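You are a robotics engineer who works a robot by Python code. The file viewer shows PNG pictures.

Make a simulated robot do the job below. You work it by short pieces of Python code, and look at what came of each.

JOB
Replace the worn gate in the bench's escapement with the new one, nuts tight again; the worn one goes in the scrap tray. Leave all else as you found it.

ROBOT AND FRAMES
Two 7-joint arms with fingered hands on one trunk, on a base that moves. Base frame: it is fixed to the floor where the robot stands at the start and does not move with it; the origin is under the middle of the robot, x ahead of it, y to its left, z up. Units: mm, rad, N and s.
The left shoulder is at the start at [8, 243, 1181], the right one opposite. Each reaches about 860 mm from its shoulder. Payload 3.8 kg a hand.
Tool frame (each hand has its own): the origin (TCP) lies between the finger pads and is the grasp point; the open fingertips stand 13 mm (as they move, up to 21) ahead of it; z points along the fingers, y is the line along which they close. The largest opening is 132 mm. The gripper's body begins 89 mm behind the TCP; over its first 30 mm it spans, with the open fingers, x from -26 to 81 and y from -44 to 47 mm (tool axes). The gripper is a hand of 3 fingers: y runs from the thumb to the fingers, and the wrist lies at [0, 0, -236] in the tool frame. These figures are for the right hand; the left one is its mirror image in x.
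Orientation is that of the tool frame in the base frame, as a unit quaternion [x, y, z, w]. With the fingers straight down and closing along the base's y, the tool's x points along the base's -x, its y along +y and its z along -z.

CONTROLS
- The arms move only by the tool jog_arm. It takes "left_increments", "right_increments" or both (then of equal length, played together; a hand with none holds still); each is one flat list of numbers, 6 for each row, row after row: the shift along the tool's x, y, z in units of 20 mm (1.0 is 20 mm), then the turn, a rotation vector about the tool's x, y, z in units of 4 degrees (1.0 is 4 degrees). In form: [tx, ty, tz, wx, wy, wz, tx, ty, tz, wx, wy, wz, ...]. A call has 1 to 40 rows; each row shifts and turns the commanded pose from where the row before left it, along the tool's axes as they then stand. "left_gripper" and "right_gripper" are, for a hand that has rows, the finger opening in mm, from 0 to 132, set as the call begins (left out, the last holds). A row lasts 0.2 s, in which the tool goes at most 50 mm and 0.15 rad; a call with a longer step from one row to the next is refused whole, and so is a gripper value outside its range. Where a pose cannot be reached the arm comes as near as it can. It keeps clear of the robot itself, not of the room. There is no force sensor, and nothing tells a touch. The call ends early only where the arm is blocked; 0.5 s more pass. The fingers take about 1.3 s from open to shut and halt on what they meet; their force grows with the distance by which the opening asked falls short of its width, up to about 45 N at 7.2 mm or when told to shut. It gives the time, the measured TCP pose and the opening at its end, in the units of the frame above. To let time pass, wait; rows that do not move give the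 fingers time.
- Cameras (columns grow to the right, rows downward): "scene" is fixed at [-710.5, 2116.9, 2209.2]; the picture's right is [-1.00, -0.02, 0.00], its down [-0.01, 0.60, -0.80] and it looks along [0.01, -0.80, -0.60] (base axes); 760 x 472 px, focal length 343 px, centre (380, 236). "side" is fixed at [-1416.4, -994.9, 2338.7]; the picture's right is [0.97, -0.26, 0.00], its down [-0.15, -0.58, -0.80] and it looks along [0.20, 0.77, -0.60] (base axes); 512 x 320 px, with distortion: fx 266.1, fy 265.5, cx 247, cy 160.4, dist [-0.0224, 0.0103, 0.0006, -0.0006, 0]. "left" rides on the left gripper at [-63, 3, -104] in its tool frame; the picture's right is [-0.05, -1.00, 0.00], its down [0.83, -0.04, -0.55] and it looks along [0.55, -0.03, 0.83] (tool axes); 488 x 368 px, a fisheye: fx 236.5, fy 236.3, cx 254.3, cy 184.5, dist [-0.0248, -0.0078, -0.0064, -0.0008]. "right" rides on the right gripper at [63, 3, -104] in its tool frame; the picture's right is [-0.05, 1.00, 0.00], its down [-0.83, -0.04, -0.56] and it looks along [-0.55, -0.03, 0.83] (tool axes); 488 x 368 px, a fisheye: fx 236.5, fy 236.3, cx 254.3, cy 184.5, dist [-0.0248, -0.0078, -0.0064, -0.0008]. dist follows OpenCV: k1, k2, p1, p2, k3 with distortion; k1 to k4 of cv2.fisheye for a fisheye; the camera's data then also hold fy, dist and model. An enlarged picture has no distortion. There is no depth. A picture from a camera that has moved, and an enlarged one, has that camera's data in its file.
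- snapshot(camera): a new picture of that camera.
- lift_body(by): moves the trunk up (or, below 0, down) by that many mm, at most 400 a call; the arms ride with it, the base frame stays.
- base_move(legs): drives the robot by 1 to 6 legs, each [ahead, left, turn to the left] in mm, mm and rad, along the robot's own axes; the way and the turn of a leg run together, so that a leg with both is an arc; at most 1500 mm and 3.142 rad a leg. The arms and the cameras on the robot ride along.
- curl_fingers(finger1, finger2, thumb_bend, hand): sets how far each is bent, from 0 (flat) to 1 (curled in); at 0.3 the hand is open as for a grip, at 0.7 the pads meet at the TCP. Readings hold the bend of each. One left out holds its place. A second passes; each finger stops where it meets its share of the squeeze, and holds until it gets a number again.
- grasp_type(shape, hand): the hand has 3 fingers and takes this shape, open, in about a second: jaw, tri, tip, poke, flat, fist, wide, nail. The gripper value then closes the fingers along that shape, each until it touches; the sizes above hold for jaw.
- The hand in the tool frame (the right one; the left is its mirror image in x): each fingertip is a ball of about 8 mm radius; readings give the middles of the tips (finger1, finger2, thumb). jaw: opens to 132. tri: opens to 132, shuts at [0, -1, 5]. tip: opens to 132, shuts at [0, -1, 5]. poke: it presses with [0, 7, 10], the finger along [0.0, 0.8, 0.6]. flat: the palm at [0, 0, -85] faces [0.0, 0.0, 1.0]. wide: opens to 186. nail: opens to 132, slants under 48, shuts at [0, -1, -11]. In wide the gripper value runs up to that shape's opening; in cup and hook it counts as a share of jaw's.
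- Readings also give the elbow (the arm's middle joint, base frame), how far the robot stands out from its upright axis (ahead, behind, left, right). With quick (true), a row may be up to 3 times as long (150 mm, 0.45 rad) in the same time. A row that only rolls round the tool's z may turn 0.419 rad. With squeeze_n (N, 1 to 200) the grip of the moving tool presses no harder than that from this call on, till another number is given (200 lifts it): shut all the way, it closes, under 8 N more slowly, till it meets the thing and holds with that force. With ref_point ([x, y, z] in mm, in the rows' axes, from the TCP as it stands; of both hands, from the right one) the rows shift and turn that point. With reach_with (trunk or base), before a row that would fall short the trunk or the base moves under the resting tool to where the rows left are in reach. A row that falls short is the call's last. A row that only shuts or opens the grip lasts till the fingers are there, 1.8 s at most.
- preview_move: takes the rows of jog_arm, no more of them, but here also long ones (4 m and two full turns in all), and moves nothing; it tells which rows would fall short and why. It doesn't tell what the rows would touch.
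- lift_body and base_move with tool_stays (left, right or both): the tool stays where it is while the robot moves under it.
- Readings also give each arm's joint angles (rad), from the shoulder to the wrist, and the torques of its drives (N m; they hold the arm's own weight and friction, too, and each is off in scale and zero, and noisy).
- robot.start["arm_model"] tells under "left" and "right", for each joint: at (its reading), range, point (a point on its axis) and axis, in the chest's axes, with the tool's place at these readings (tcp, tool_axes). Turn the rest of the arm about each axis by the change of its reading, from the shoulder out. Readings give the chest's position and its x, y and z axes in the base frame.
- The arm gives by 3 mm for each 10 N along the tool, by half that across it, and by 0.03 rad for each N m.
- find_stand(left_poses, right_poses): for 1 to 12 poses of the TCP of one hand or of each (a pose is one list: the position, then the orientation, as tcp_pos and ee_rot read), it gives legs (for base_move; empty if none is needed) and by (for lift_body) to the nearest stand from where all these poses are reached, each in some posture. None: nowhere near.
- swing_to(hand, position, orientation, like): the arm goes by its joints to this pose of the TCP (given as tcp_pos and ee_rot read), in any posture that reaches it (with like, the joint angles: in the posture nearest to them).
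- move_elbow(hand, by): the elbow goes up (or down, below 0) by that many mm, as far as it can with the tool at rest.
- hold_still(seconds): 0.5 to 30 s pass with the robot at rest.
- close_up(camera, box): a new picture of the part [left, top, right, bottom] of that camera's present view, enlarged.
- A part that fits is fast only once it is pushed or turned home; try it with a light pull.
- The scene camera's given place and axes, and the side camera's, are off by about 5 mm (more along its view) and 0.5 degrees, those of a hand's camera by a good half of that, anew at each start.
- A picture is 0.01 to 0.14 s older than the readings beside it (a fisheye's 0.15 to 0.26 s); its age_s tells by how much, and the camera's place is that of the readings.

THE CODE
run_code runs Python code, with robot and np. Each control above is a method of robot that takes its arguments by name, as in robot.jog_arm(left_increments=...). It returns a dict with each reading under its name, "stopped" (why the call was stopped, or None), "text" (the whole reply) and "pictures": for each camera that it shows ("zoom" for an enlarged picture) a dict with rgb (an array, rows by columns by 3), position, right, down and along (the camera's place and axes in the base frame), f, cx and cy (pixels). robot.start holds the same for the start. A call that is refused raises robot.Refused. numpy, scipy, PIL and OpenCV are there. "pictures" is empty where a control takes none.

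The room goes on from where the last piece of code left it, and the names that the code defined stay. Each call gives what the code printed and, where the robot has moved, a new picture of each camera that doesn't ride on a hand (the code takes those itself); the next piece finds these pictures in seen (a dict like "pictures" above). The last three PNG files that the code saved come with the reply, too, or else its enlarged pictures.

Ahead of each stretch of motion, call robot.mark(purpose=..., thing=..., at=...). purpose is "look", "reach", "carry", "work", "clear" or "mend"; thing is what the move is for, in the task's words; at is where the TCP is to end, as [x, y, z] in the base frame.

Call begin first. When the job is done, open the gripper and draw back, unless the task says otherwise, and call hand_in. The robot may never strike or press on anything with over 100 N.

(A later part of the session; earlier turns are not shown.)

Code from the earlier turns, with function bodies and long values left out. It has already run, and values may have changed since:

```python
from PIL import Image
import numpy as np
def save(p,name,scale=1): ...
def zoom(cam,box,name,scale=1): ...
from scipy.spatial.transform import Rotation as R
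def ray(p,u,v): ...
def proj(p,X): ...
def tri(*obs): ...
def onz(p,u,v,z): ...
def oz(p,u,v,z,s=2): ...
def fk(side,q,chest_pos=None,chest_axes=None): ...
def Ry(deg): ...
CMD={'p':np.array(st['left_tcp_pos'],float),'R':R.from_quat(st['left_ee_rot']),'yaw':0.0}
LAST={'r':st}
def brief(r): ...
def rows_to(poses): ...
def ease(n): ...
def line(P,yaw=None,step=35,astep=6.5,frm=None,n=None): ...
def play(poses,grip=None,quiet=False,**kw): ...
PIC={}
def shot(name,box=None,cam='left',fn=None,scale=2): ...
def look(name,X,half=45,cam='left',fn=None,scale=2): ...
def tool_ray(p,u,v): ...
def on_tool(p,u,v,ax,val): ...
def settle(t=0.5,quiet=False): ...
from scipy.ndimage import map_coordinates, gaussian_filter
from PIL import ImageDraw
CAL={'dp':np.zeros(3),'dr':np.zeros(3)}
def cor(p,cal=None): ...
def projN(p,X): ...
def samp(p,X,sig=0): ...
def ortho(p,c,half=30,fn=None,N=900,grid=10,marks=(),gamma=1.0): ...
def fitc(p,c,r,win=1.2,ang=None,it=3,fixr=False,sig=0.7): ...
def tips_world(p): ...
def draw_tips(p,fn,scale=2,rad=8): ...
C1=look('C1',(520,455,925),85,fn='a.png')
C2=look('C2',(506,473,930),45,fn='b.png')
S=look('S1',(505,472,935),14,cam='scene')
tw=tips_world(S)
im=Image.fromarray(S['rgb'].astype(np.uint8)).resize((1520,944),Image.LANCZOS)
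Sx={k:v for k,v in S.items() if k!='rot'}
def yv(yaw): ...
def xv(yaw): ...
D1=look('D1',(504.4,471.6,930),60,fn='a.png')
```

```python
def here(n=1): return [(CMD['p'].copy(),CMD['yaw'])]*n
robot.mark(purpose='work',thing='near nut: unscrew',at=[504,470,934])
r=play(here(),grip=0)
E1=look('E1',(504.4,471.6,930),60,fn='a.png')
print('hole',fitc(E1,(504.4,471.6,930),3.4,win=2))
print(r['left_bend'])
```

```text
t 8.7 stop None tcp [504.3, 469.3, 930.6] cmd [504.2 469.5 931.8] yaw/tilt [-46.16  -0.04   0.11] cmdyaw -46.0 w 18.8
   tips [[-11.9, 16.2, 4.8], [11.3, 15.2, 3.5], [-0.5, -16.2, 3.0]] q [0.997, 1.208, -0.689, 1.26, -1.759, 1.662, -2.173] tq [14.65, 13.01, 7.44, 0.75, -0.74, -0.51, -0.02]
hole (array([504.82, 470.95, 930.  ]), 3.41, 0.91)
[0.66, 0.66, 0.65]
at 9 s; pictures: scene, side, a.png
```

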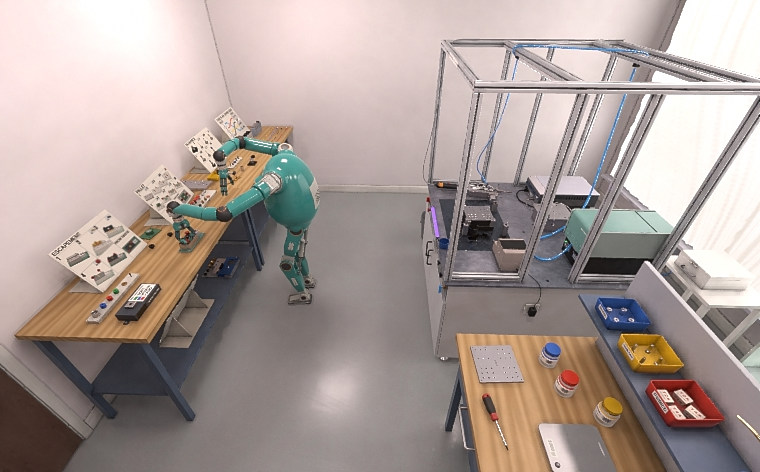

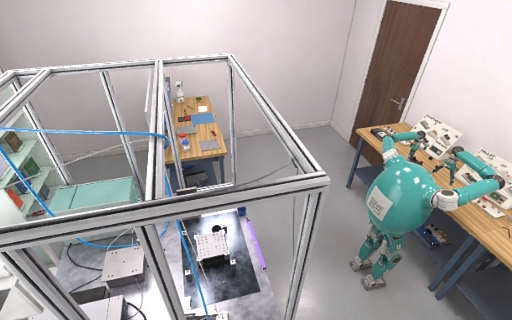

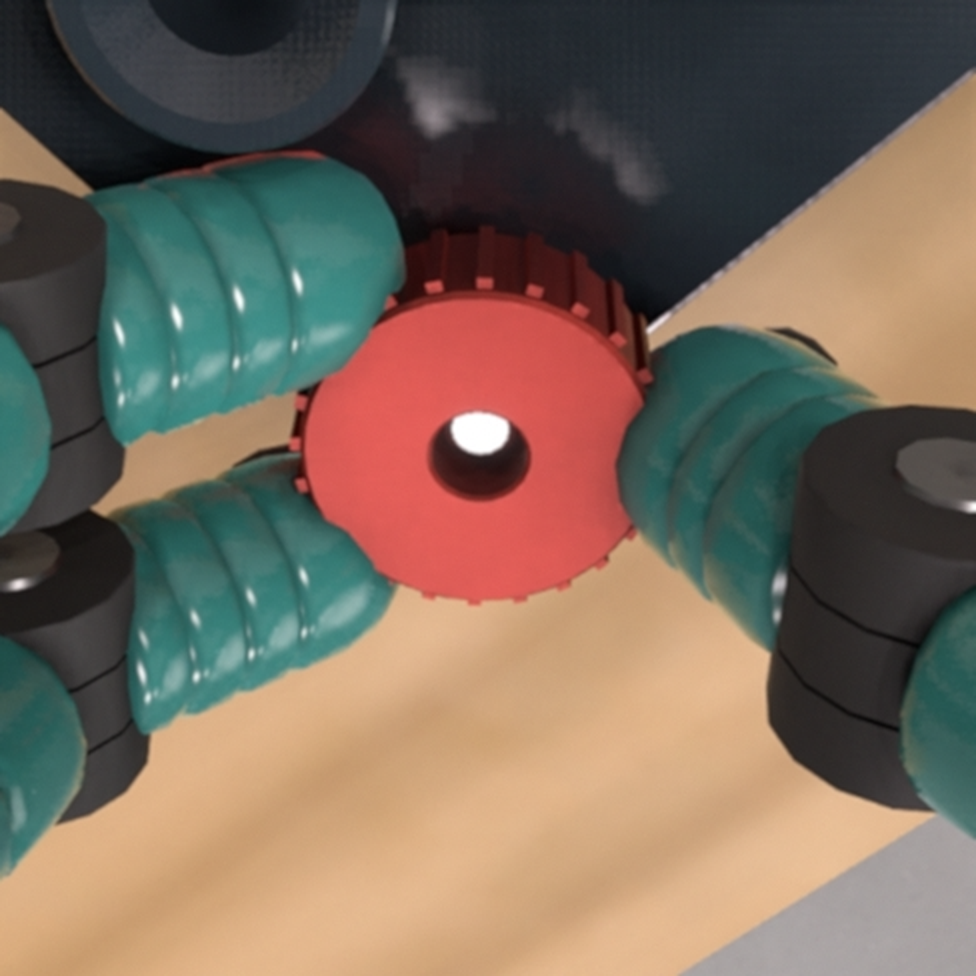

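```python
def jac(r):
    q=r['left_joint angles']; cp=np.array(r['chest position']); ca=r['chest axes']
    P,A,_=fk('left',q,cp,ca); J=np.zeros((6,7))
    for i in range(7):
        q2=list(q); q2[i]+=1e-4; P2,A2,_=fk('left',q2,cp,ca)
        J[:3,i]=(P2-P)/1e-4/1000; J[3:,i]=R.from_matrix(A2@np.linalg.inv(A)).as_rotvec()/1e-4
    return J
def force(r,tau0):
    # force that the hand puts on the world, base frame, from the drive torques
    J=jac(r); w=1/np.array([.4,.5,.2,.3,.06,.06,.05]); dt=np.array(r['left_joint torques'])-tau0
    F=np.linalg.lstsq(J[:3].T*w[:,None],dt*w,rcond=None)[0]
    return F.round(1)
TAU0=np.array([12.1,10.6,5.9,1.4,0.01,-0.09,0.01])
print('F',force(LAST['r'],TAU0))
def roll(to,ref=(0,1.5),n=None,grip=None,quiet=False,maxstep=20,**kw):
    d=to-CMD['yaw']; n=n or int(np.ceil(abs(d)/maxstep*1.25))
    s=np.diff(np.r_[0,ease(n)]); rows=[]
    for k in s: rows+=[0,0,0,0,0,float(round(-d*k/4,5))]
    a=dict(left_increments=rows,ref_point=[float(ref[0]),float(ref[1]),0.0],**kw)
    if grip is not None: a['left_gripper']=float(grip)
    r=robot.jog_arm(**a)
    N=CMD['p']+ref[0]*xv(CMD['yaw'])+ref[1]*yv(CMD['yaw'])
    CMD['yaw']=to; CMD['R']=Ry(to); CMD['p']=N-ref[0]*xv(to)-ref[1]*yv(to); LAST['r']=r
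    if not quiet or r['stopped']: brief(r)
    return r
try:
    r=roll(35,n=7)
except robot.Refused as e:
    print('refused',e)
print('F',force(LAST['r'],TAU0))
E2=look('E2',(504.4,471.6,930),60,fn='a.png')
print('hole',fitc(E2,(504.4,471.6,930),3.4,win=2))
look('S3',(505,472,935),14,cam='scene',fn='b.png')
```

```text
F [2.4 2.8 4.4]
t 10.6 stop None tcp [507.0, 469.7, 929.5] cmd [506.1 469.3 931.8] yaw/tilt [34.91  0.33 -0.1 ] cmdyaw 35 w 18.8
   tips [[-11.9, 16.2, 4.8], [11.9, 15.7, 4.1], [-0.5, -16.2, 3.0]] q [0.979, 1.176, -0.613, 1.246, -1.808, 1.709, -0.771] tq [13.99, 13.99, 7.38, 1.62, -0.68, -0.1, 0.07]
F [0.6 2.9 5.3]
hole (array([505.55, 469.97, 930.  ]), 3.4, 0.97)
at 11 s; pictures: scene, side, a.png, b.png
```

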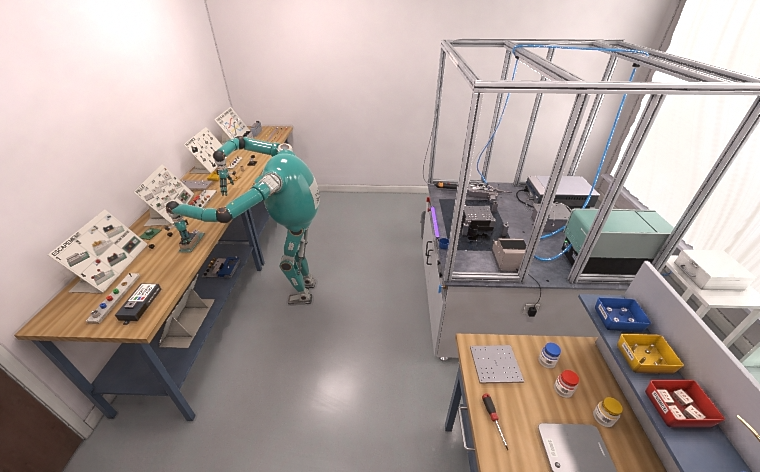

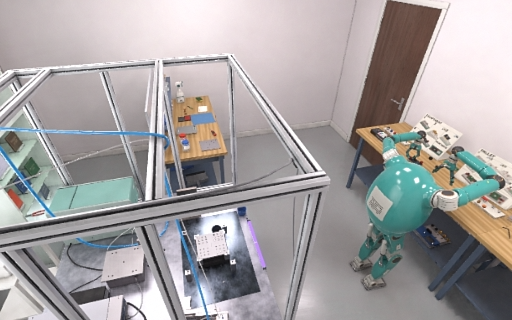

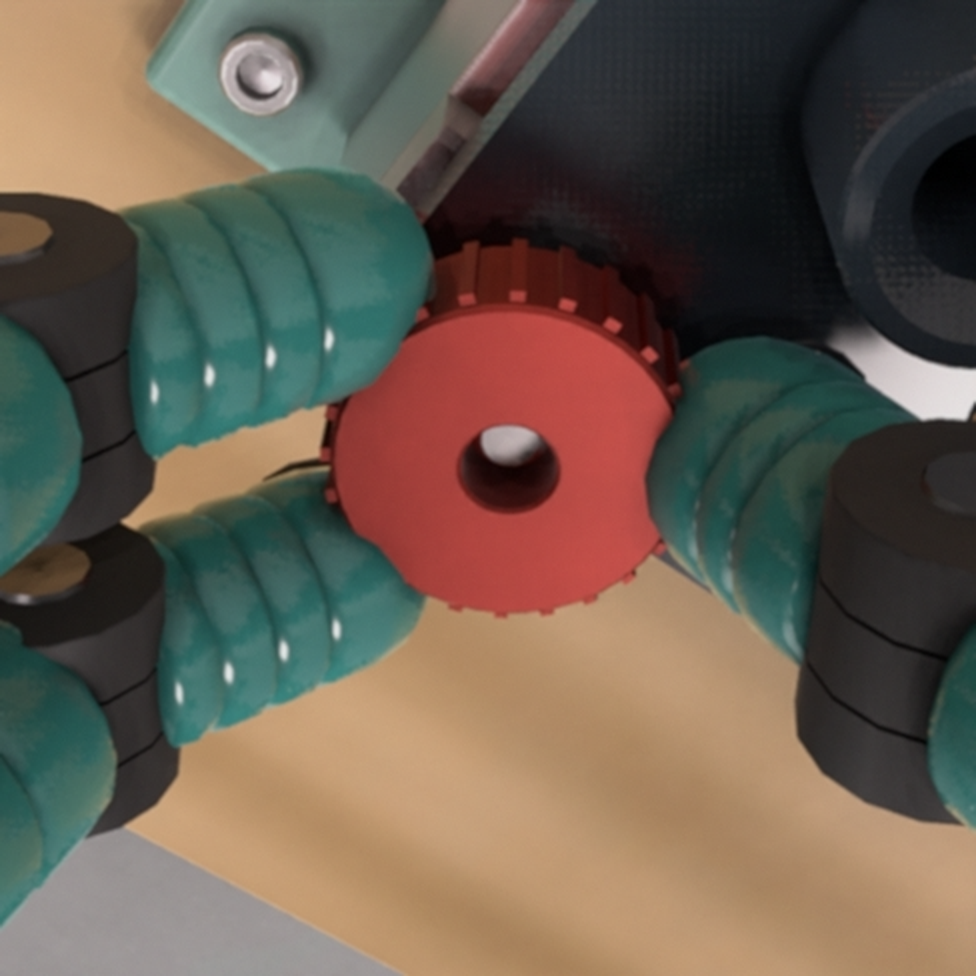

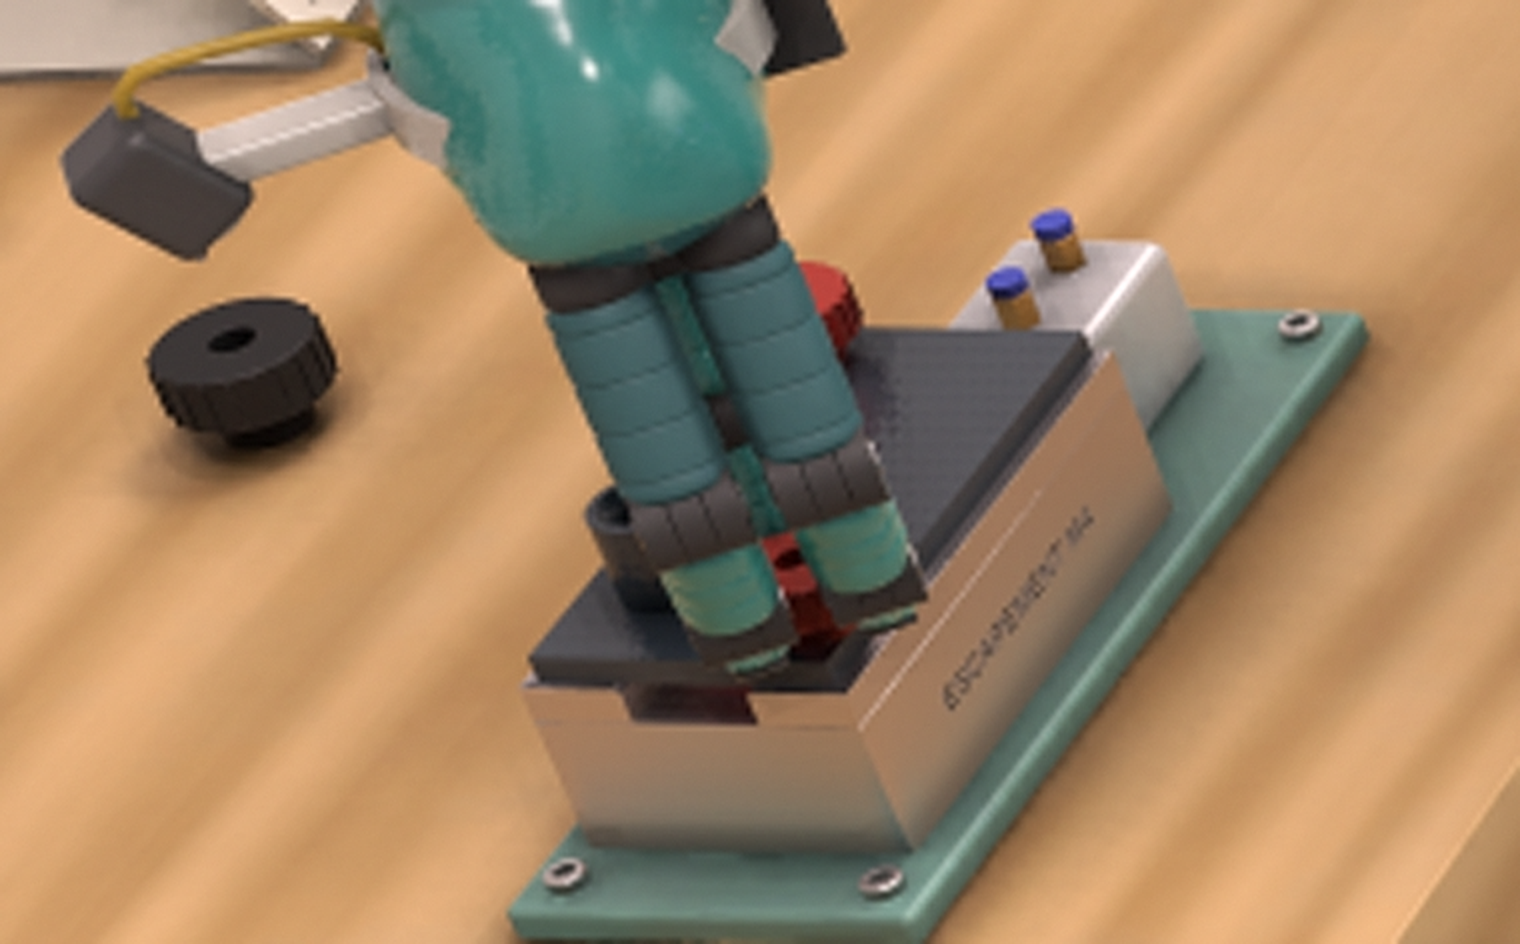

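```python
def nutrise(name,fn=None):
    p=look(name,(518,466,930),75,fn=fn)
    b=fitc(p,(538.3,458.0,933),9.85,win=2.5,it=4)
    best=None
    for dz in np.arange(0,14,2.):
        h=fitc(p,(b[0][0]-33,b[0][1]+12,930+dz),3.4,win=1.0,it=2,fixr=True)
        if best is None or h[2]>best[2]: best=h
    h=fitc(p,best[0],3.4,win=0.6)
    o=cor(p)['position']; d=h[0]-o
    # height at which the hole lies nearest to the stud's place relative to the boss
    tgt=b[0][:2]+REL
    t=(tgt-o[:2])@d[:2]/(d[:2]@d[:2]); X=o+t*d
    return round(X[2]-930,2),(X[:2]-tgt).round(2),b,h
REL=np.array([-33.1,12.0])
print(nutrise('F0','a.png'))
TURN=81
def stroke(a0,a1,sq=20,op=28,n=5,ref=(0,1.5)):
    def call(to,grip,**kw):
        d=to-CMD['yaw']; s=np.diff(np.r_[0,ease(n)]); rows=[0]*6
        for k in s: rows+=[0,0,0,0,0,float(round(-d*k/4,5))]
        r=robot.jog_arm(left_increments=rows,left_gripper=float(grip),ref_point=[float(ref[0]),float(ref[1]),0.0],**kw)
        N=CMD['p']+ref[0]*xv(CMD['yaw'])+ref[1]*yv(CMD['yaw'])
        CMD['yaw']=to; CMD['R']=Ry(to); CMD['p']=N-ref[0]*xv(to)-ref[1]*yv(to); LAST['r']=r
        if r['stopped']: brief(r); raise Exception('stopped')
        return r
    r0=call(a0,op); f0=np.array(r0['left_joint torques'])
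    r1=call(a1,0,squeeze_n=sq)
    return r0,r1
r0,r1=stroke(-46,35); TURN+=81
brief(r0); brief(r1); print('F',force(r1,TAU0))
print(TURN,nutrise('F1','b.png'))
```

```text
(np.float64(0.16), array([ 0.16, -0.23]), (array([538.57, 458.24, 933.  ]), 9.7, 0.73), (array([505.55, 469.96, 930.  ]), 3.37, 0.96))
t 13.6 stop None tcp [503.6, 469.5, 931.0] cmd [506.1 469.3 931.8] yaw/tilt [-45.9    0.06   0.15] cmdyaw 35 w 29.3
   tips [[-11.7, 22.0, 5.5], [11.6, 22.5, 4.3], [-0.2, -23.7, 5.0]] q [1.007, 1.223, -0.707, 1.271, -1.742, 1.653, -2.162] tq [11.67, 11.1, 6.3, 1.53, 0.1, -0.15, 0.05]
t 16.1 stop None tcp [505.4, 469.4, 930.9] cmd [506.1 469.3 931.8] yaw/tilt [35.17  0.22 -0.07] cmdyaw 35 w 18.1
   tips [[-12.0, 17.2, 5.0], [12.5, 16.3, 5.3], [0.9, -15.5, 2.8]] q [0.981, 1.182, -0.627, 1.248, -1.796, 1.696, -0.766] tq [12.98, 10.44, 6.2, 1.49, -0.1, -0.23, 0.06]
F [0.7 0.3 0.8]
162 (np.float64(-0.24), array([ 0.16, -0.23]), (array([536.74, 458.31, 933.  ]), 8.66, 0.47), (array([503.92, 470.16, 930.  ]), 3.38, 0.98))
at 16 s; pictures: scene, side, a.png, b.png
```

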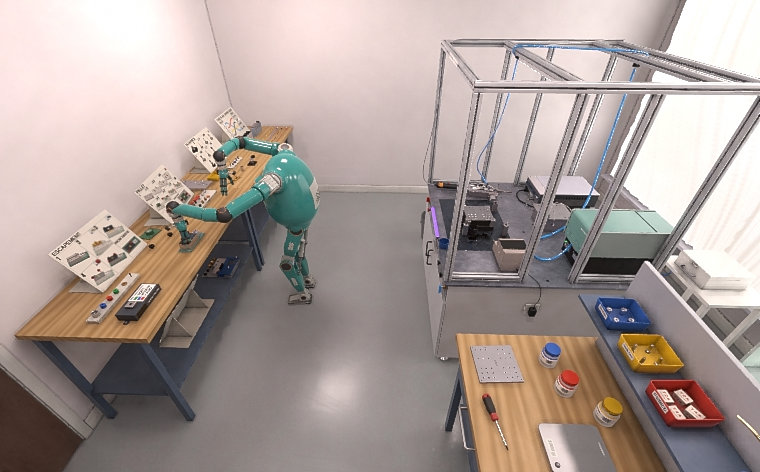

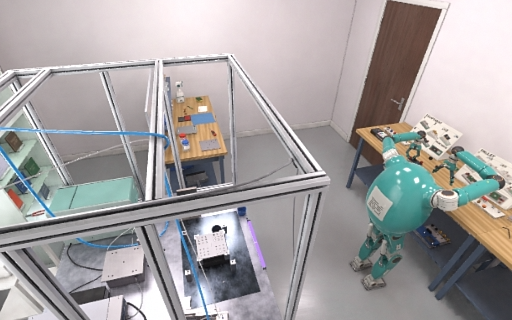

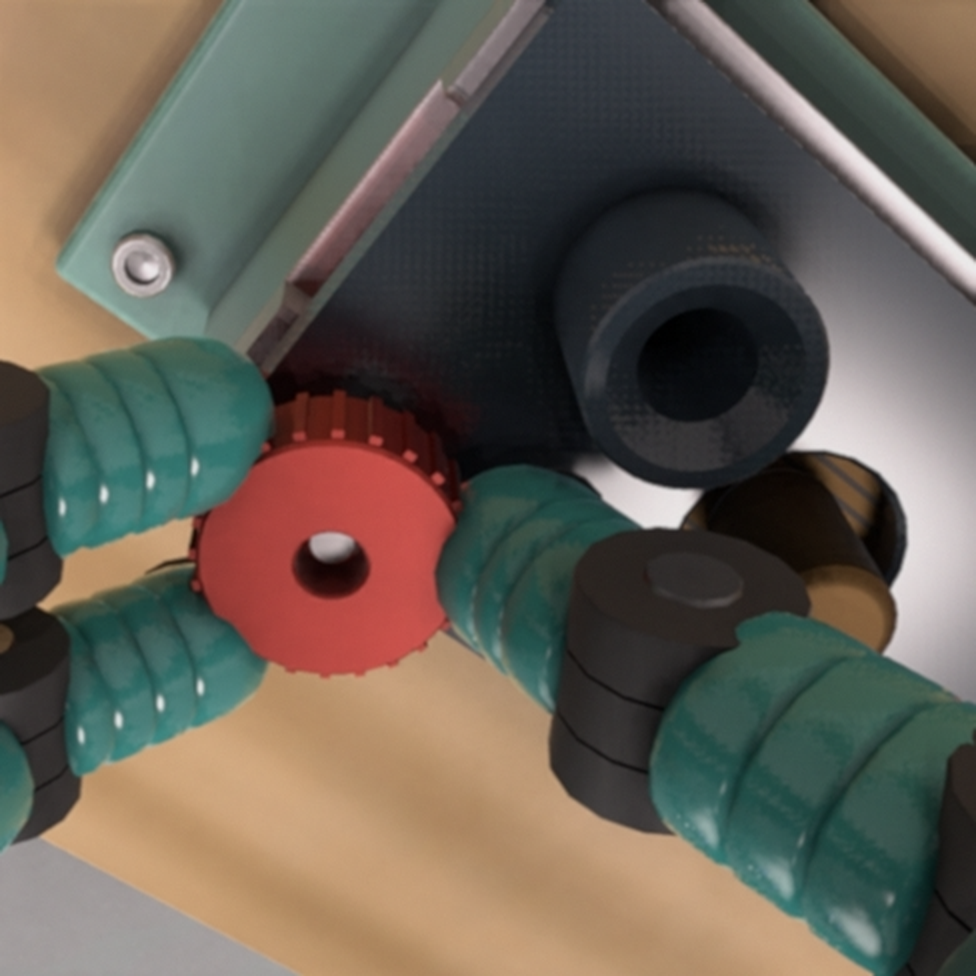

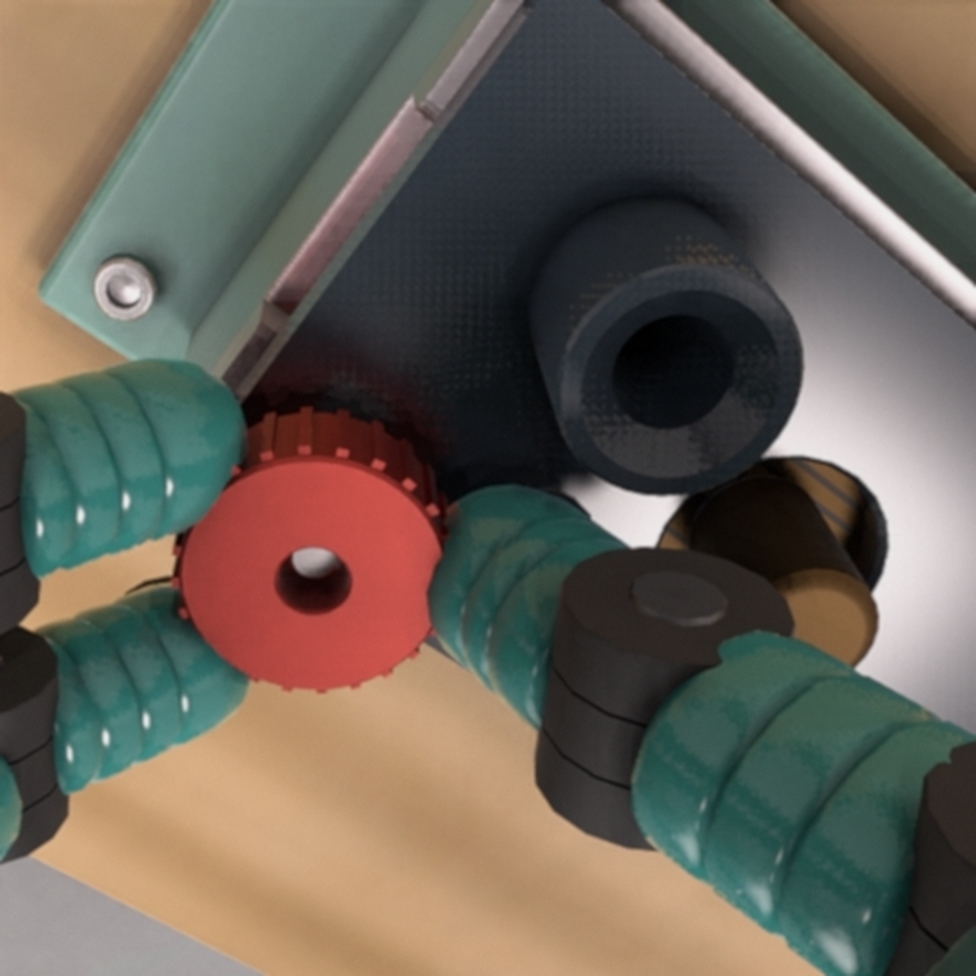

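```python
def findhole(p,c):
    best=None
    for dx in(-1.5,0,1.5):
        for dy in(-1.5,0,1.5):
            try: h=fitc(p,(c[0]+dx,c[1]+dy,c[2]),3.4,win=1.2,it=2,fixr=True)
            except Exception: continue
            if best is None or h[2]>best[2]: best=h
    return fitc(p,best[0],3.4,win=0.5)
def depth(p,c):
    h=findhole(p,c); q=cor(p); o=q['position']; d=o[:2]-h[0][:2]; tn=np.linalg.norm(d)/(o[2]-c[2]); d/=np.linalg.norm(d)
    s=np.arange(-2.6,3.2,0.02); X=np.c_[h[0][0]+d[0]*s,h[0][1]+d[1]*s,np.full(len(s),c[2])]
    g=samp(q,X)[:,1]; gr=np.gradient(gaussian_filter(g,3)); j=gr.argmax()
    return round((s[j]+2.0)/tn,2),round(gr[j],1),h
for nm in('B2','C2','D1','E1','E2','F0','F1'): print(nm,depth(PIC[nm],(504.7,470.8,930)))
for k in range(3):
    r0,r1=stroke(-46,36); TURN+=82
    p=look('G%d'%k,(504.7,470.5,930),50,fn='a.png')
    print(TURN,r1['time_s'],r1['left_tcp_pos'],r1['left_width'],'F',force(r1,TAU0),depth(p,(504.7,470.5,930.5)))
```

```text
B2 (np.float64(4.09), np.float64(6.1), (array([504.42, 471.62, 930.  ]), 3.37, 0.88))
C2 (np.float64(3.92), np.float64(10.3), (array([504.  , 471.54, 930.  ]), 3.43, 0.92))
D1 (np.float64(3.83), np.float64(10.0), (array([505.13, 472.07, 930.  ]), 3.4, 0.93))
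E1 (np.float64(3.79), np.float64(9.8), (array([504.83, 470.95, 930.  ]), 3.41, 0.93))
E2 (np.float64(4.07), np.float64(3.0), (array([505.55, 469.98, 930.  ]), 3.4, 0.97))
F0 (np.float64(5.11), np.float64(2.5), (array([505.55, 469.96, 930.  ]), 3.38, 0.97))
F1 (np.float64(4.14), np.float64(2.5), (array([503.92, 470.16, 930.  ]), 3.38, 0.98))
244 20.6 [507.5, 471.3, 929.5] 18.5 F [-3.6 -2.5  0.1] (np.float64(4.48), np.float64(2.8), (array([505.29, 470.12, 930.5 ]), 3.4, 0.98))
326 25.3 [506.8, 468.9, 930.4] 17.8 F [-3.2  0.4  0.5] (np.float64(4.73), np.float64(3.0), (array([505.86, 471.25, 930.5 ]), 3.4, 0.99))
408 29.5 [506.8, 469.0, 932.3] 17.3 F [-0.5  2.3 -0. ] (np.float64(7.06), np.float64(2.8), (array([504.48, 469.01, 930.5 ]), 3.43, 0.99))
at 29 s; pictures: scene, side, a.png
```

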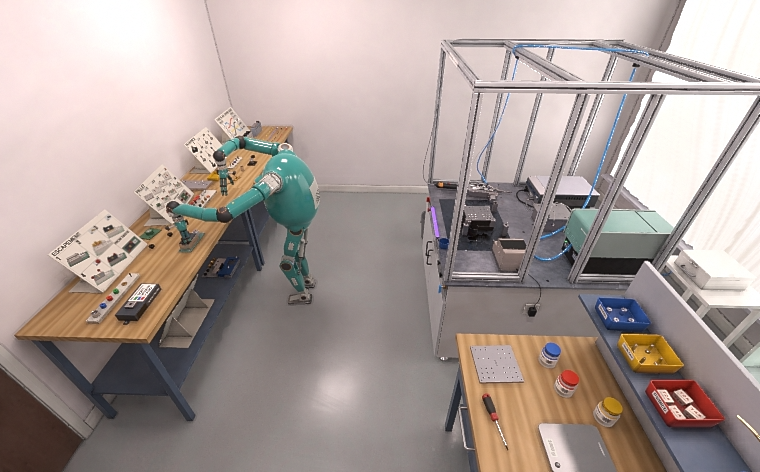

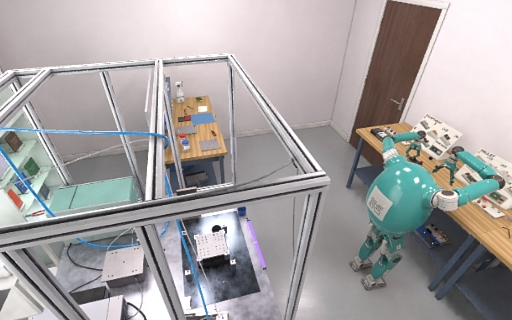

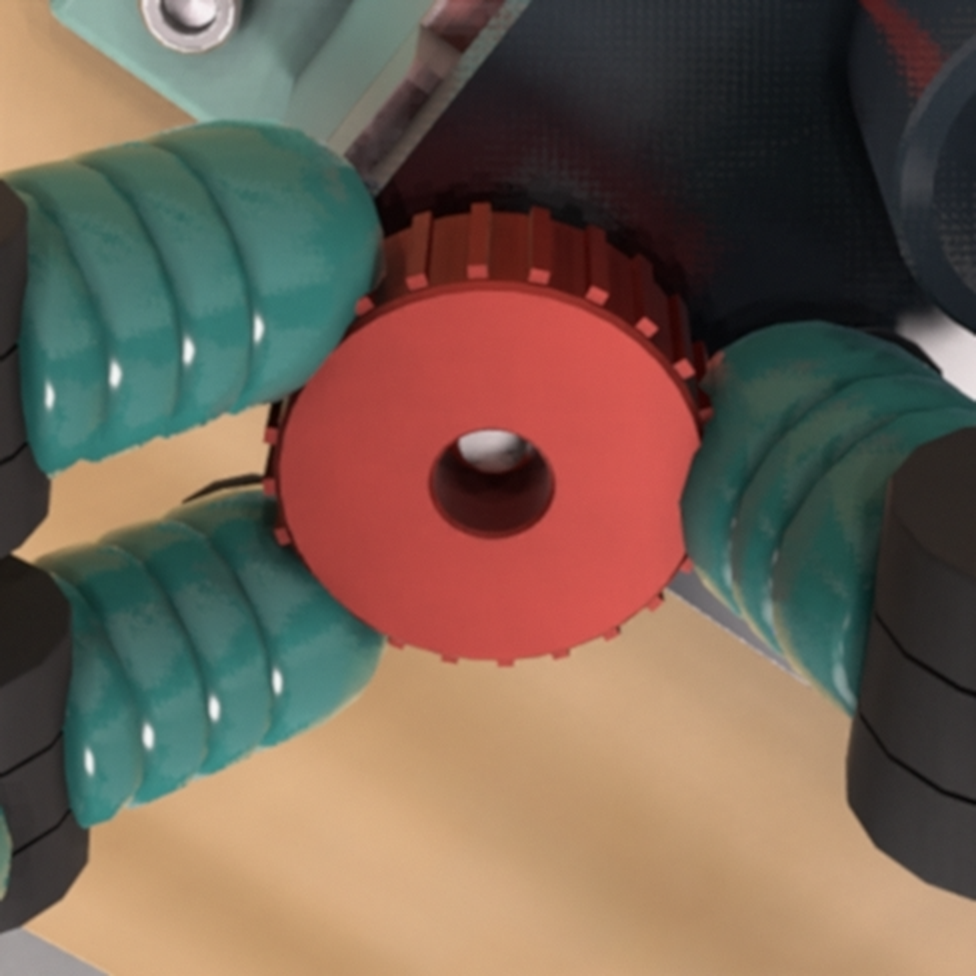

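```python
import time
def depth(p,c):
    h=findhole(p,c); q=cor(p); o=q['position']; d=o[:2]-h[0][:2]; tn=np.linalg.norm(d)/(o[2]-c[2]); d/=np.linalg.norm(d)
    s=np.arange(-2.6,3.1,0.02); X=np.c_[h[0][0]+d[0]*s,h[0][1]+d[1]*s,np.full(len(s),c[2])]
    g=samp(q,X)[:,1]; lo=np.median(g[:40]); hi=g.max()
    if hi<lo+25: return 99,h
    j=np.argmax(g>lo+max(18,0.25*(hi-lo)))
    return round(float((s[j]+2.0)/tn),2),h
for nm in('E1','E2','F1','G0','G1','G2'): print(nm,depth(PIC[nm],(504.7,470.8,930)))
def rollcall(to,grip,dz=0.0,n=5,ref=(0,1.5),dz_after=0.0,**kw):
    d=to-CMD['yaw']; s=np.diff(np.r_[0,ease(n)]); rows=[0]*6
    if dz: rows+=[0,0,-dz/20,0,0,0]
    for k in s: rows+=[0,0,0,0,0,float(round(-d*k/4,5))]
    if dz_after: rows+=[0,0,-dz_after/20,0,0,0]
    r=robot.jog_arm(left_increments=rows,left_gripper=float(grip),ref_point=[float(ref[0]),float(ref[1]),0.0],**kw)
    N=CMD['p']+ref[0]*xv(CMD['yaw'])+ref[1]*yv(CMD['yaw'])+[0,0,dz+dz_after]
    CMD['yaw']=to; CMD['R']=Ry(to); CMD['p']=N-ref[0]*xv(to)-ref[1]*yv(to); LAST['r']=r
    if r['stopped']: brief(r); raise Exception('stopped')
    return r
prev=4.9; up=0
for k in range(6):
    r0=rollcall(-46,28,dz=-up+(0.23 if up else 0)); up=1.8
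    r1=rollcall(36,0,dz=up,squeeze_n=20); TURN+=82
    p=look('H%d'%k,(504.7,470.5,931),50,fn='a.png'); dd,h=depth(p,(504.7,470.5,926+prev))
    print(TURN,r1['time_s'],r1['left_tcp_pos'],CMD['p'].round(1),r1['left_width'],'F',force(r1,TAU0),dd,h)
    if dd>prev+0.9: break
    prev=dd
```

```text
E1 (3.59, (array([504.83, 470.95, 930.  ]), 3.41, 0.93))
E2 (4.37, (array([505.55, 469.98, 930.  ]), 3.4, 0.97))
F1 (4.48, (array([503.92, 470.16, 930.  ]), 3.38, 0.98))
G0 (4.99, (array([505.05, 469.94, 930.  ]), 3.42, 0.98))
G1 (5.17, (array([505.62, 471.08, 930.  ]), 3.42, 0.99))
G2 (5.53, (array([504.24, 468.84, 930.  ]), 3.45, 0.99))
490 33.8 [506.8, 468.4, 932.4] [506.2 469.3 933.6] 18.6 F [-2.5  0.   5.6] 5.89 (array([505.06, 469.98, 930.9 ]), 3.41, 0.99)
at 34 s; pictures: scene, side, a.png
```

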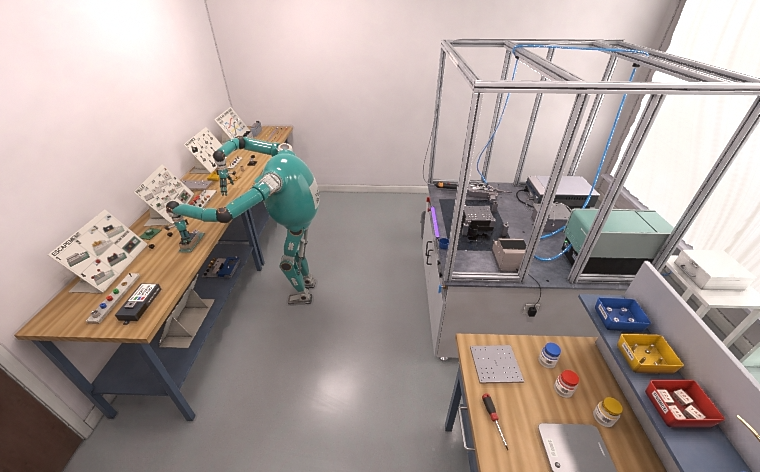

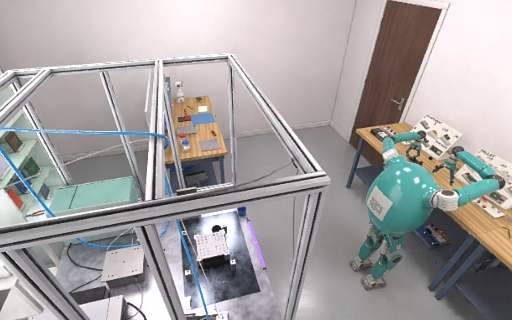

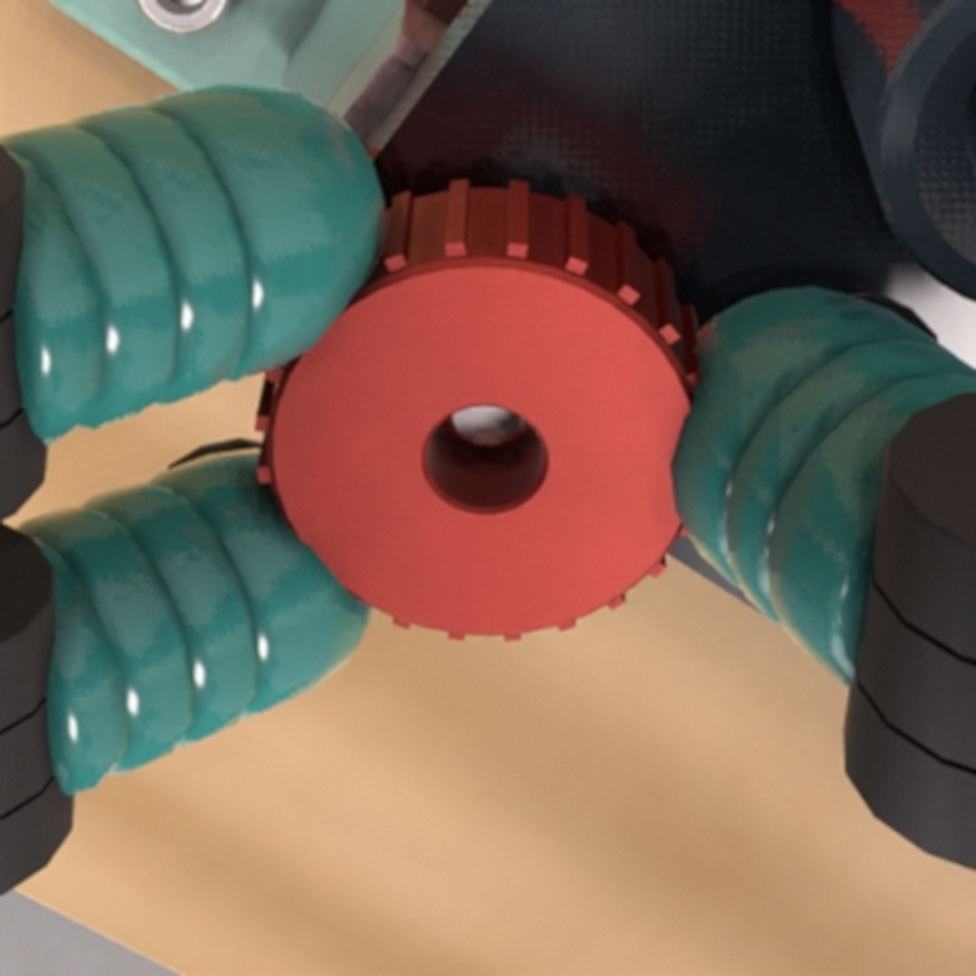

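```python
prev=5.89
def unscrew_near(nmax):
    global prev,TURN
    for k in range(nmax):
        r0=rollcall(-46,28,dz=-up+0.27)
        r1=rollcall(36,0,dz=up,squeeze_n=20); TURN+=82
        p=look('H_%d'%TURN,(504.7,470.5,931),50,fn='a.png'); dd,h=depth(p,(504.7,470.5,926+prev))
        F=force(r1,TAU0)
        print(TURN,r1['time_s'],r1['left_tcp_pos'],CMD['p'].round(1),r1['left_width'],'F',F,dd,h)
        if dd>prev+0.9 or F[2]<1.5: prev=dd; break
        prev=dd
unscrew_near(6)
```

```text
572 39.0 [506.2, 469.9, 931.5] [506.2 469.3 933.9] 19.2 F [-0.2  0.5  3.2] 6.93 (array([505.31, 470.32, 931.89]), 3.37, 0.99)
at 39 s; pictures: scene, side, a.png
```

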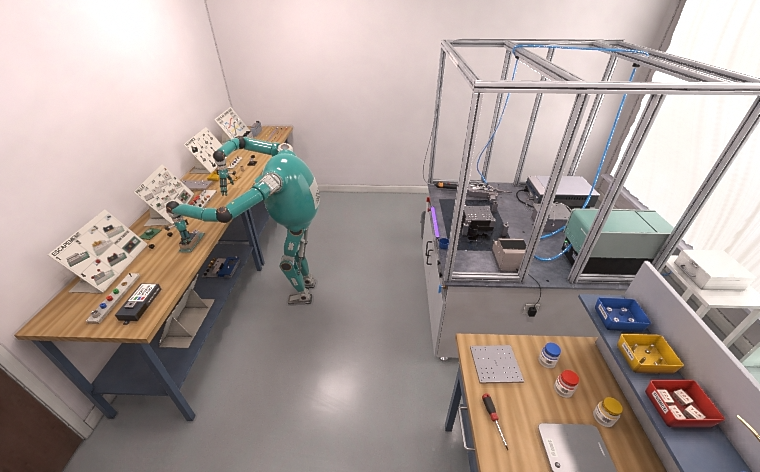

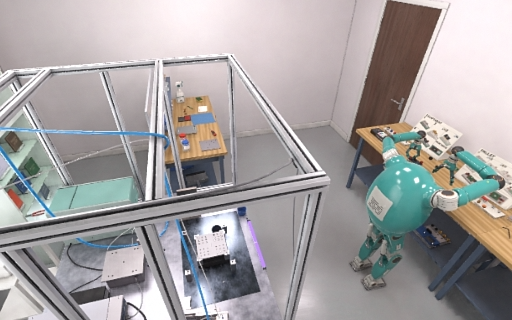

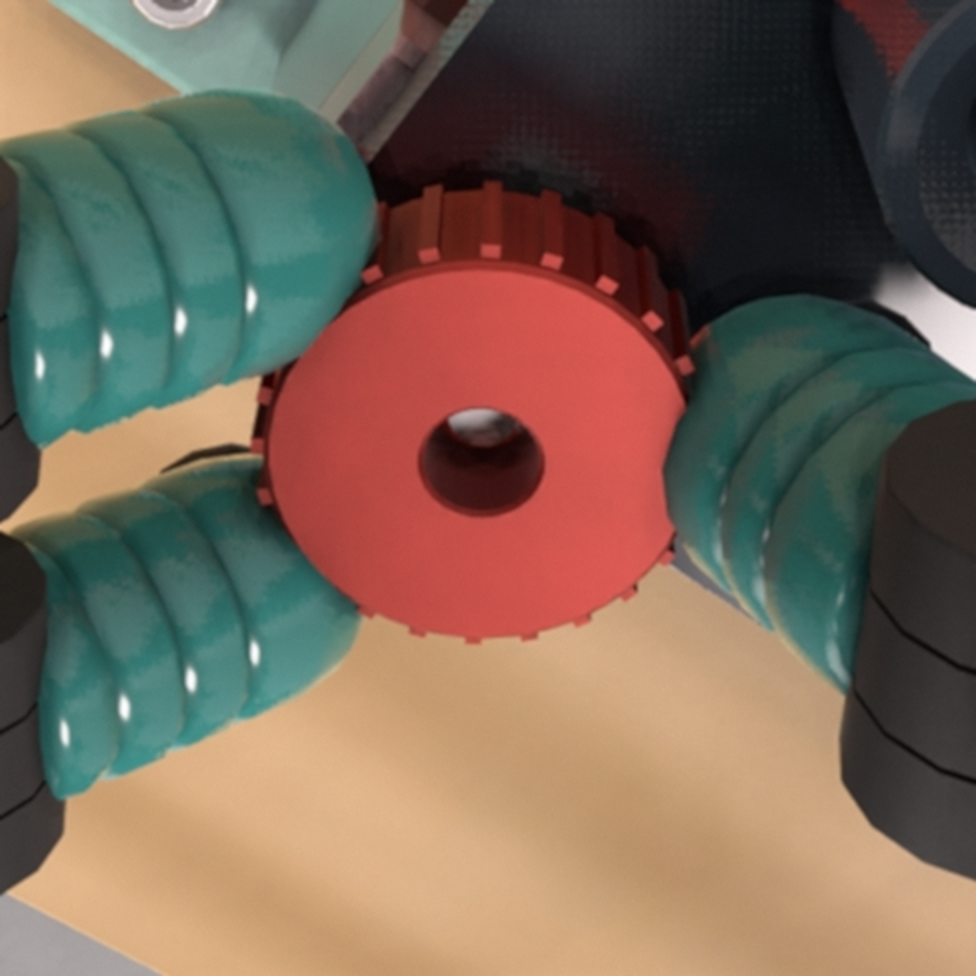

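```python
def depth(p,c,dbg=False):
    h=findhole(p,c); q=cor(p); o=q['position']; d=o[:2]-h[0][:2]; tn=np.linalg.norm(d)/(o[2]-c[2]); d/=np.linalg.norm(d); e=np.array([-d[1],d[0]])
    s=np.arange(-2.4,3.2,0.02); g=0
    for w in np.linspace(-1.2,1.2,9):
        ss=s+2.0-np.sqrt(4-w*w)
        X=np.c_[h[0][0]+d[0]*ss+e[0]*w,h[0][1]+d[1]*ss+e[1]*w,np.full(len(s),c[2])]
        I=samp(q,X); g=g+np.log(I[:,1]+I[:,2]+10)/9
    gr=np.gradient(gaussian_filter(g,3)); gr[s>2.9]=0; j=gr.argmax()
    if gr[j]<0.012: return 99,h
    return round(float((s[j]+2.0)/tn),2),h
for nm in('E1','E2','F1','G0','G1','G2','H0','H_572'): print(nm,depth(PIC[nm],(504.7,470.8,930))[0])
prev=depth(PIC['H_572'],(504.7,470.8,931.5))[0]
unscrew_near(6)
```

```text
E1 3.56
E2 3.8
F1 3.87
G0 4.31
G1 4.52
G2 4.71
H0 4.94
H_572 5.11
654 43.5 [507.1, 469.2, 931.6] [506.2 469.3 934.1] 17.7 F [-0.2  1.4  3.6] 5.37 (array([504.92, 469.99, 931.11]), 3.41, 1.0)
736 48.4 [507.1, 470.7, 932.2] [506.2 469.3 934.4] 18.0 F [-2.4 -1.   5.6] 5.49 (array([504.75, 470.2 , 931.37]), 3.39, 1.0)
818 53.3 [506.7, 470.4, 932.1] [506.2 469.3 934.7] 16.5 F [-2.9 -0.3  5.7] 5.72 (array([504.92, 470.78, 931.49]), 3.44, 0.99)
900 58.3 [505.4, 469.5, 932.2] [506.2 469.3 934.9] 17.7 F [-0.   0.6  5.6] 5.86 (array([504.87, 470.35, 931.72]), 3.44, 1.0)
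982 63.4 [507.9, 469.6, 933.5] [506.2 469.3 935.2] 18.1 F [-2.8  0.3  3.2] 6.04 (array([504.51, 469.76, 931.86]), 3.42, 1.0)
1064 68.6 [506.1, 468.7, 933.1] [506.2 469.3 935.5] 18.1 F [-1.8  0.5  6.6] 6.32 (array([505.07, 469.88, 932.04]), 3.43, 1.0)
at 69 s; pictures: scene, side, a.png
```

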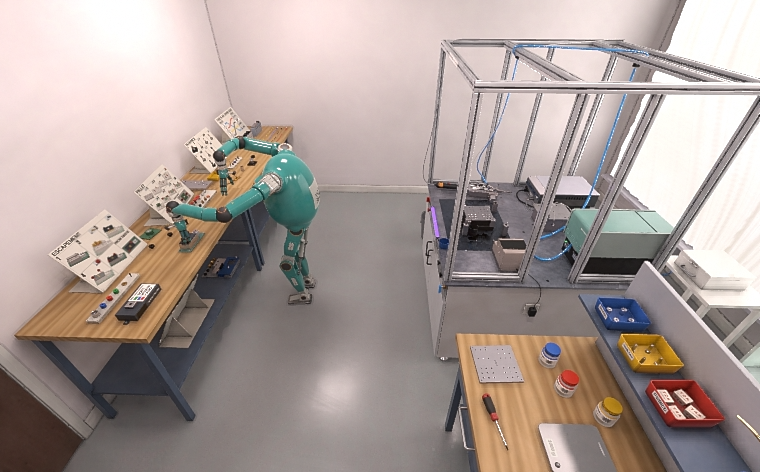

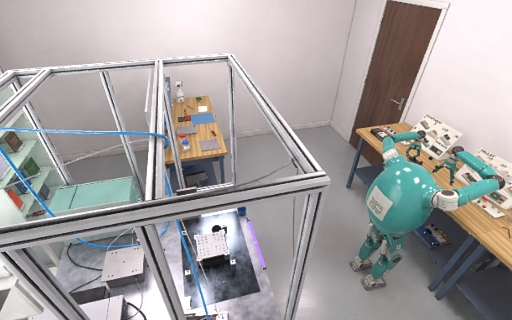

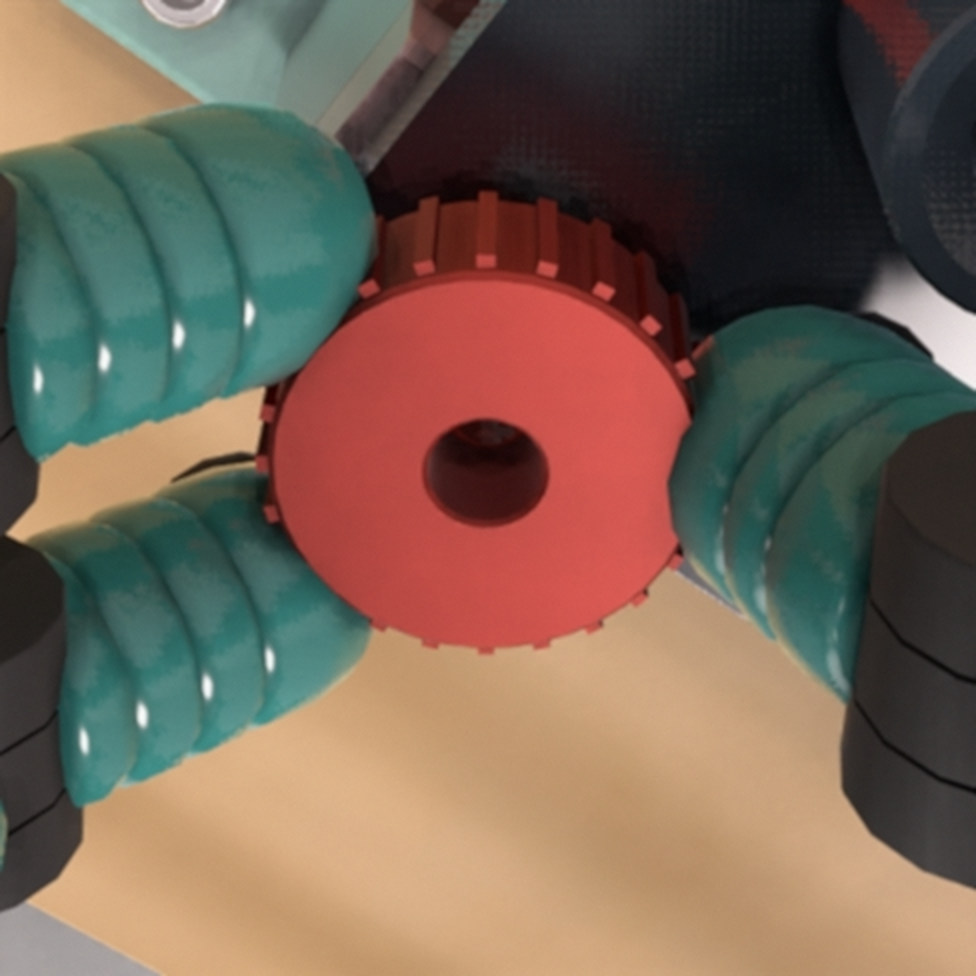

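```python
def unscrew_near(nmax):
    global prev,TURN
    for k in range(nmax):
        r0=rollcall(-46,28,dz=-up+0.18); t0=np.array(r0['left_joint torques'])
        r1=rollcall(36,0,dz=up,squeeze_n=20); TURN+=82
        p=look('H_%d'%TURN,(504.7,470.5,932),50,fn='a.png'); dd,h=depth(p,(504.7,470.5,930+TURN/360))
        F=force(r1,TAU0)
        print(TURN,r1['time_s'],r1['left_tcp_pos'],CMD['p'].round(1),r1['left_width'],'F',F,'F0',force(r0,TAU0),dd,h)
        if F[2]<1.8: break
unscrew_near(6)
```

```text
1146 73.5 [506.3, 469.0, 934.5] [506.2 469.3 935.7] 18.0 F [-0.8  0.   3.3] F0 [ 0.3 -0.4 -0.2] 6.42 (array([505.24, 471.16, 933.18]), 3.35, 1.0)
1228 78.1 [506.4, 469.9, 934.1] [506.2 469.3 935.8] 17.5 F [-1.7  0.6  3.9] F0 [ 0.3 -0.2 -0.5] 7.84 (array([505.22, 469.29, 933.41]), 3.42, 1.0)
1310 83.2 [506.2, 469.0, 934.2] [506.2 469.3 936. ] 17.1 F [-2.4  0.2  5.7] F0 [ 0.2 -0.3 -0.4] 7.8 (array([504.98, 469.23, 933.64]), 3.43, 1.0)
1392 87.9 [507.2, 470.3, 934.4] [506.2 469.3 936.2] 16.4 F [-1.3  0.6  2.6] F0 [-0. -0.  0.] 8.26 (array([505.04, 470.61, 933.87]), 3.39, 1.0)
1474 93.1 [507.3, 470.3, 934.8] [506.2 469.3 936.4] 16.6 F [-1.1  0.2  5.8] F0 [ 0.   0.1 -0.2] 8.1 (array([506.17, 470.13, 934.09]), 3.4, 1.0)
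1556 98.5 [506.1, 468.3, 936.1] [506.2 469.3 936.6] 16.8 F [-1.4  0.   1.2] F0 [-0.4 -0.2  0.6] 8.24 (array([502.51, 468.93, 934.32]), 3.46, 1.0)
at 98 s; pictures: scene, side, a.png
```

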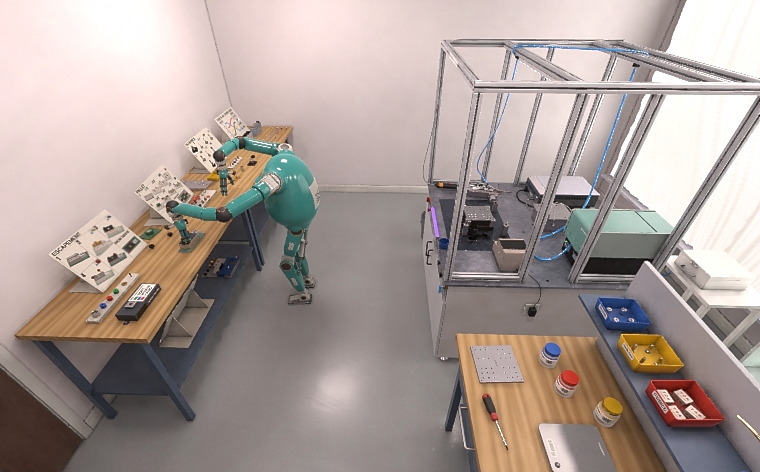

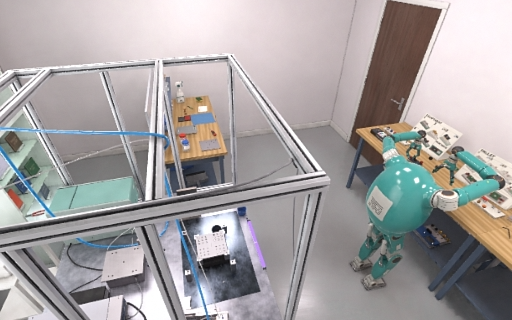

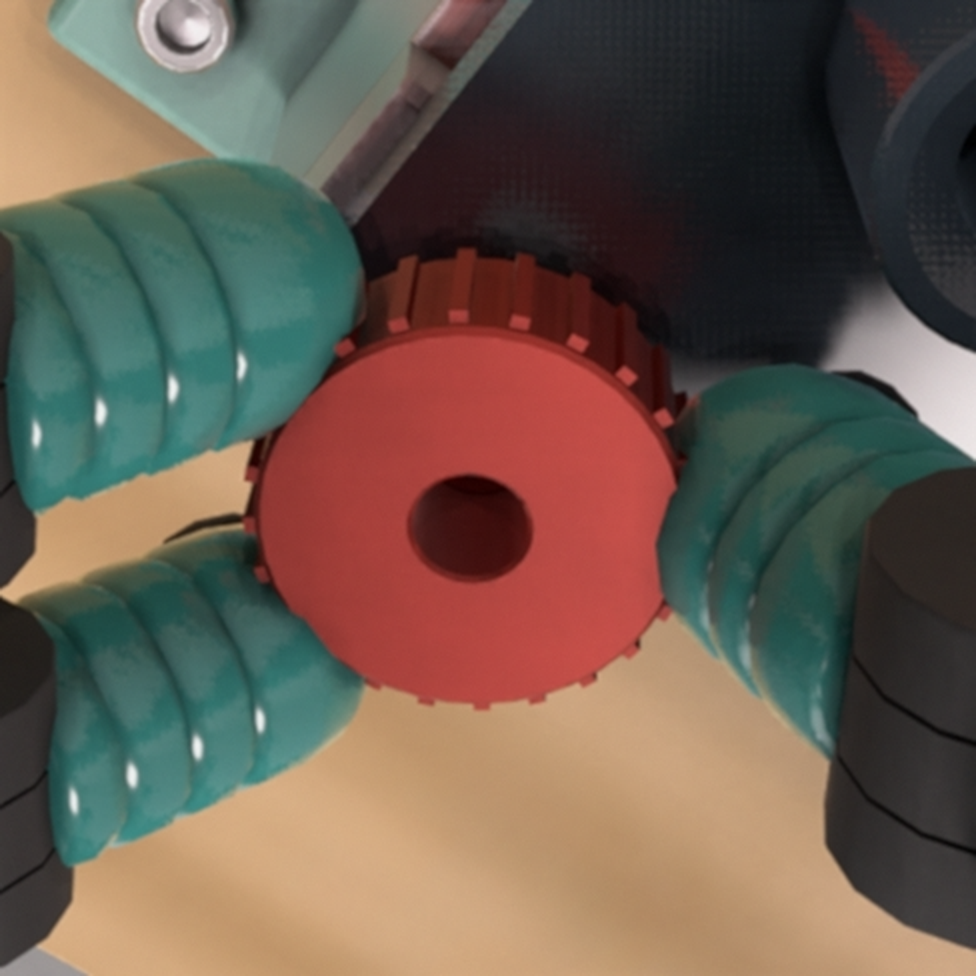

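```python
N1_FREE=dict(p=CMD['p'].copy(),yaw=CMD['yaw'],turn=TURN)
robot.mark(purpose='carry',thing='near nut to the bench',at=[455,560,884])
r=play(line(CMD['p']+[0,0,4],n=2)); print('F',force(r,TAU0))
p=look('I0',(504.7,470.5,938),50,fn='a.png'); print(findhole(p,(504.5,470,940)))
look('S4',(505,472,935),14,cam='scene',fn='b.png');
```

```text
t 99.3 stop None tcp [505.3, 469.1, 939.6] cmd [506.2 469.3 940.6] yaw/tilt [36.  0. -0.] cmdyaw 36.0 w 16.8
   tips [[-11.8, 17.3, 4.8], [12.0, 16.2, 4.8], [0.2, -16.3, 3.4]] q [1.004, 1.203, -0.644, 1.258, -1.775, 1.7, -0.742] tq [12.31, 10.41, 5.62, 1.37, 0.0, 0.1, -0.02]
F [-0.8  0.1 -0. ]
(array([504.24, 471.12, 940.  ]), 3.38, 1.0)
at 99 s; pictures: scene, side, a.png, b.png
```

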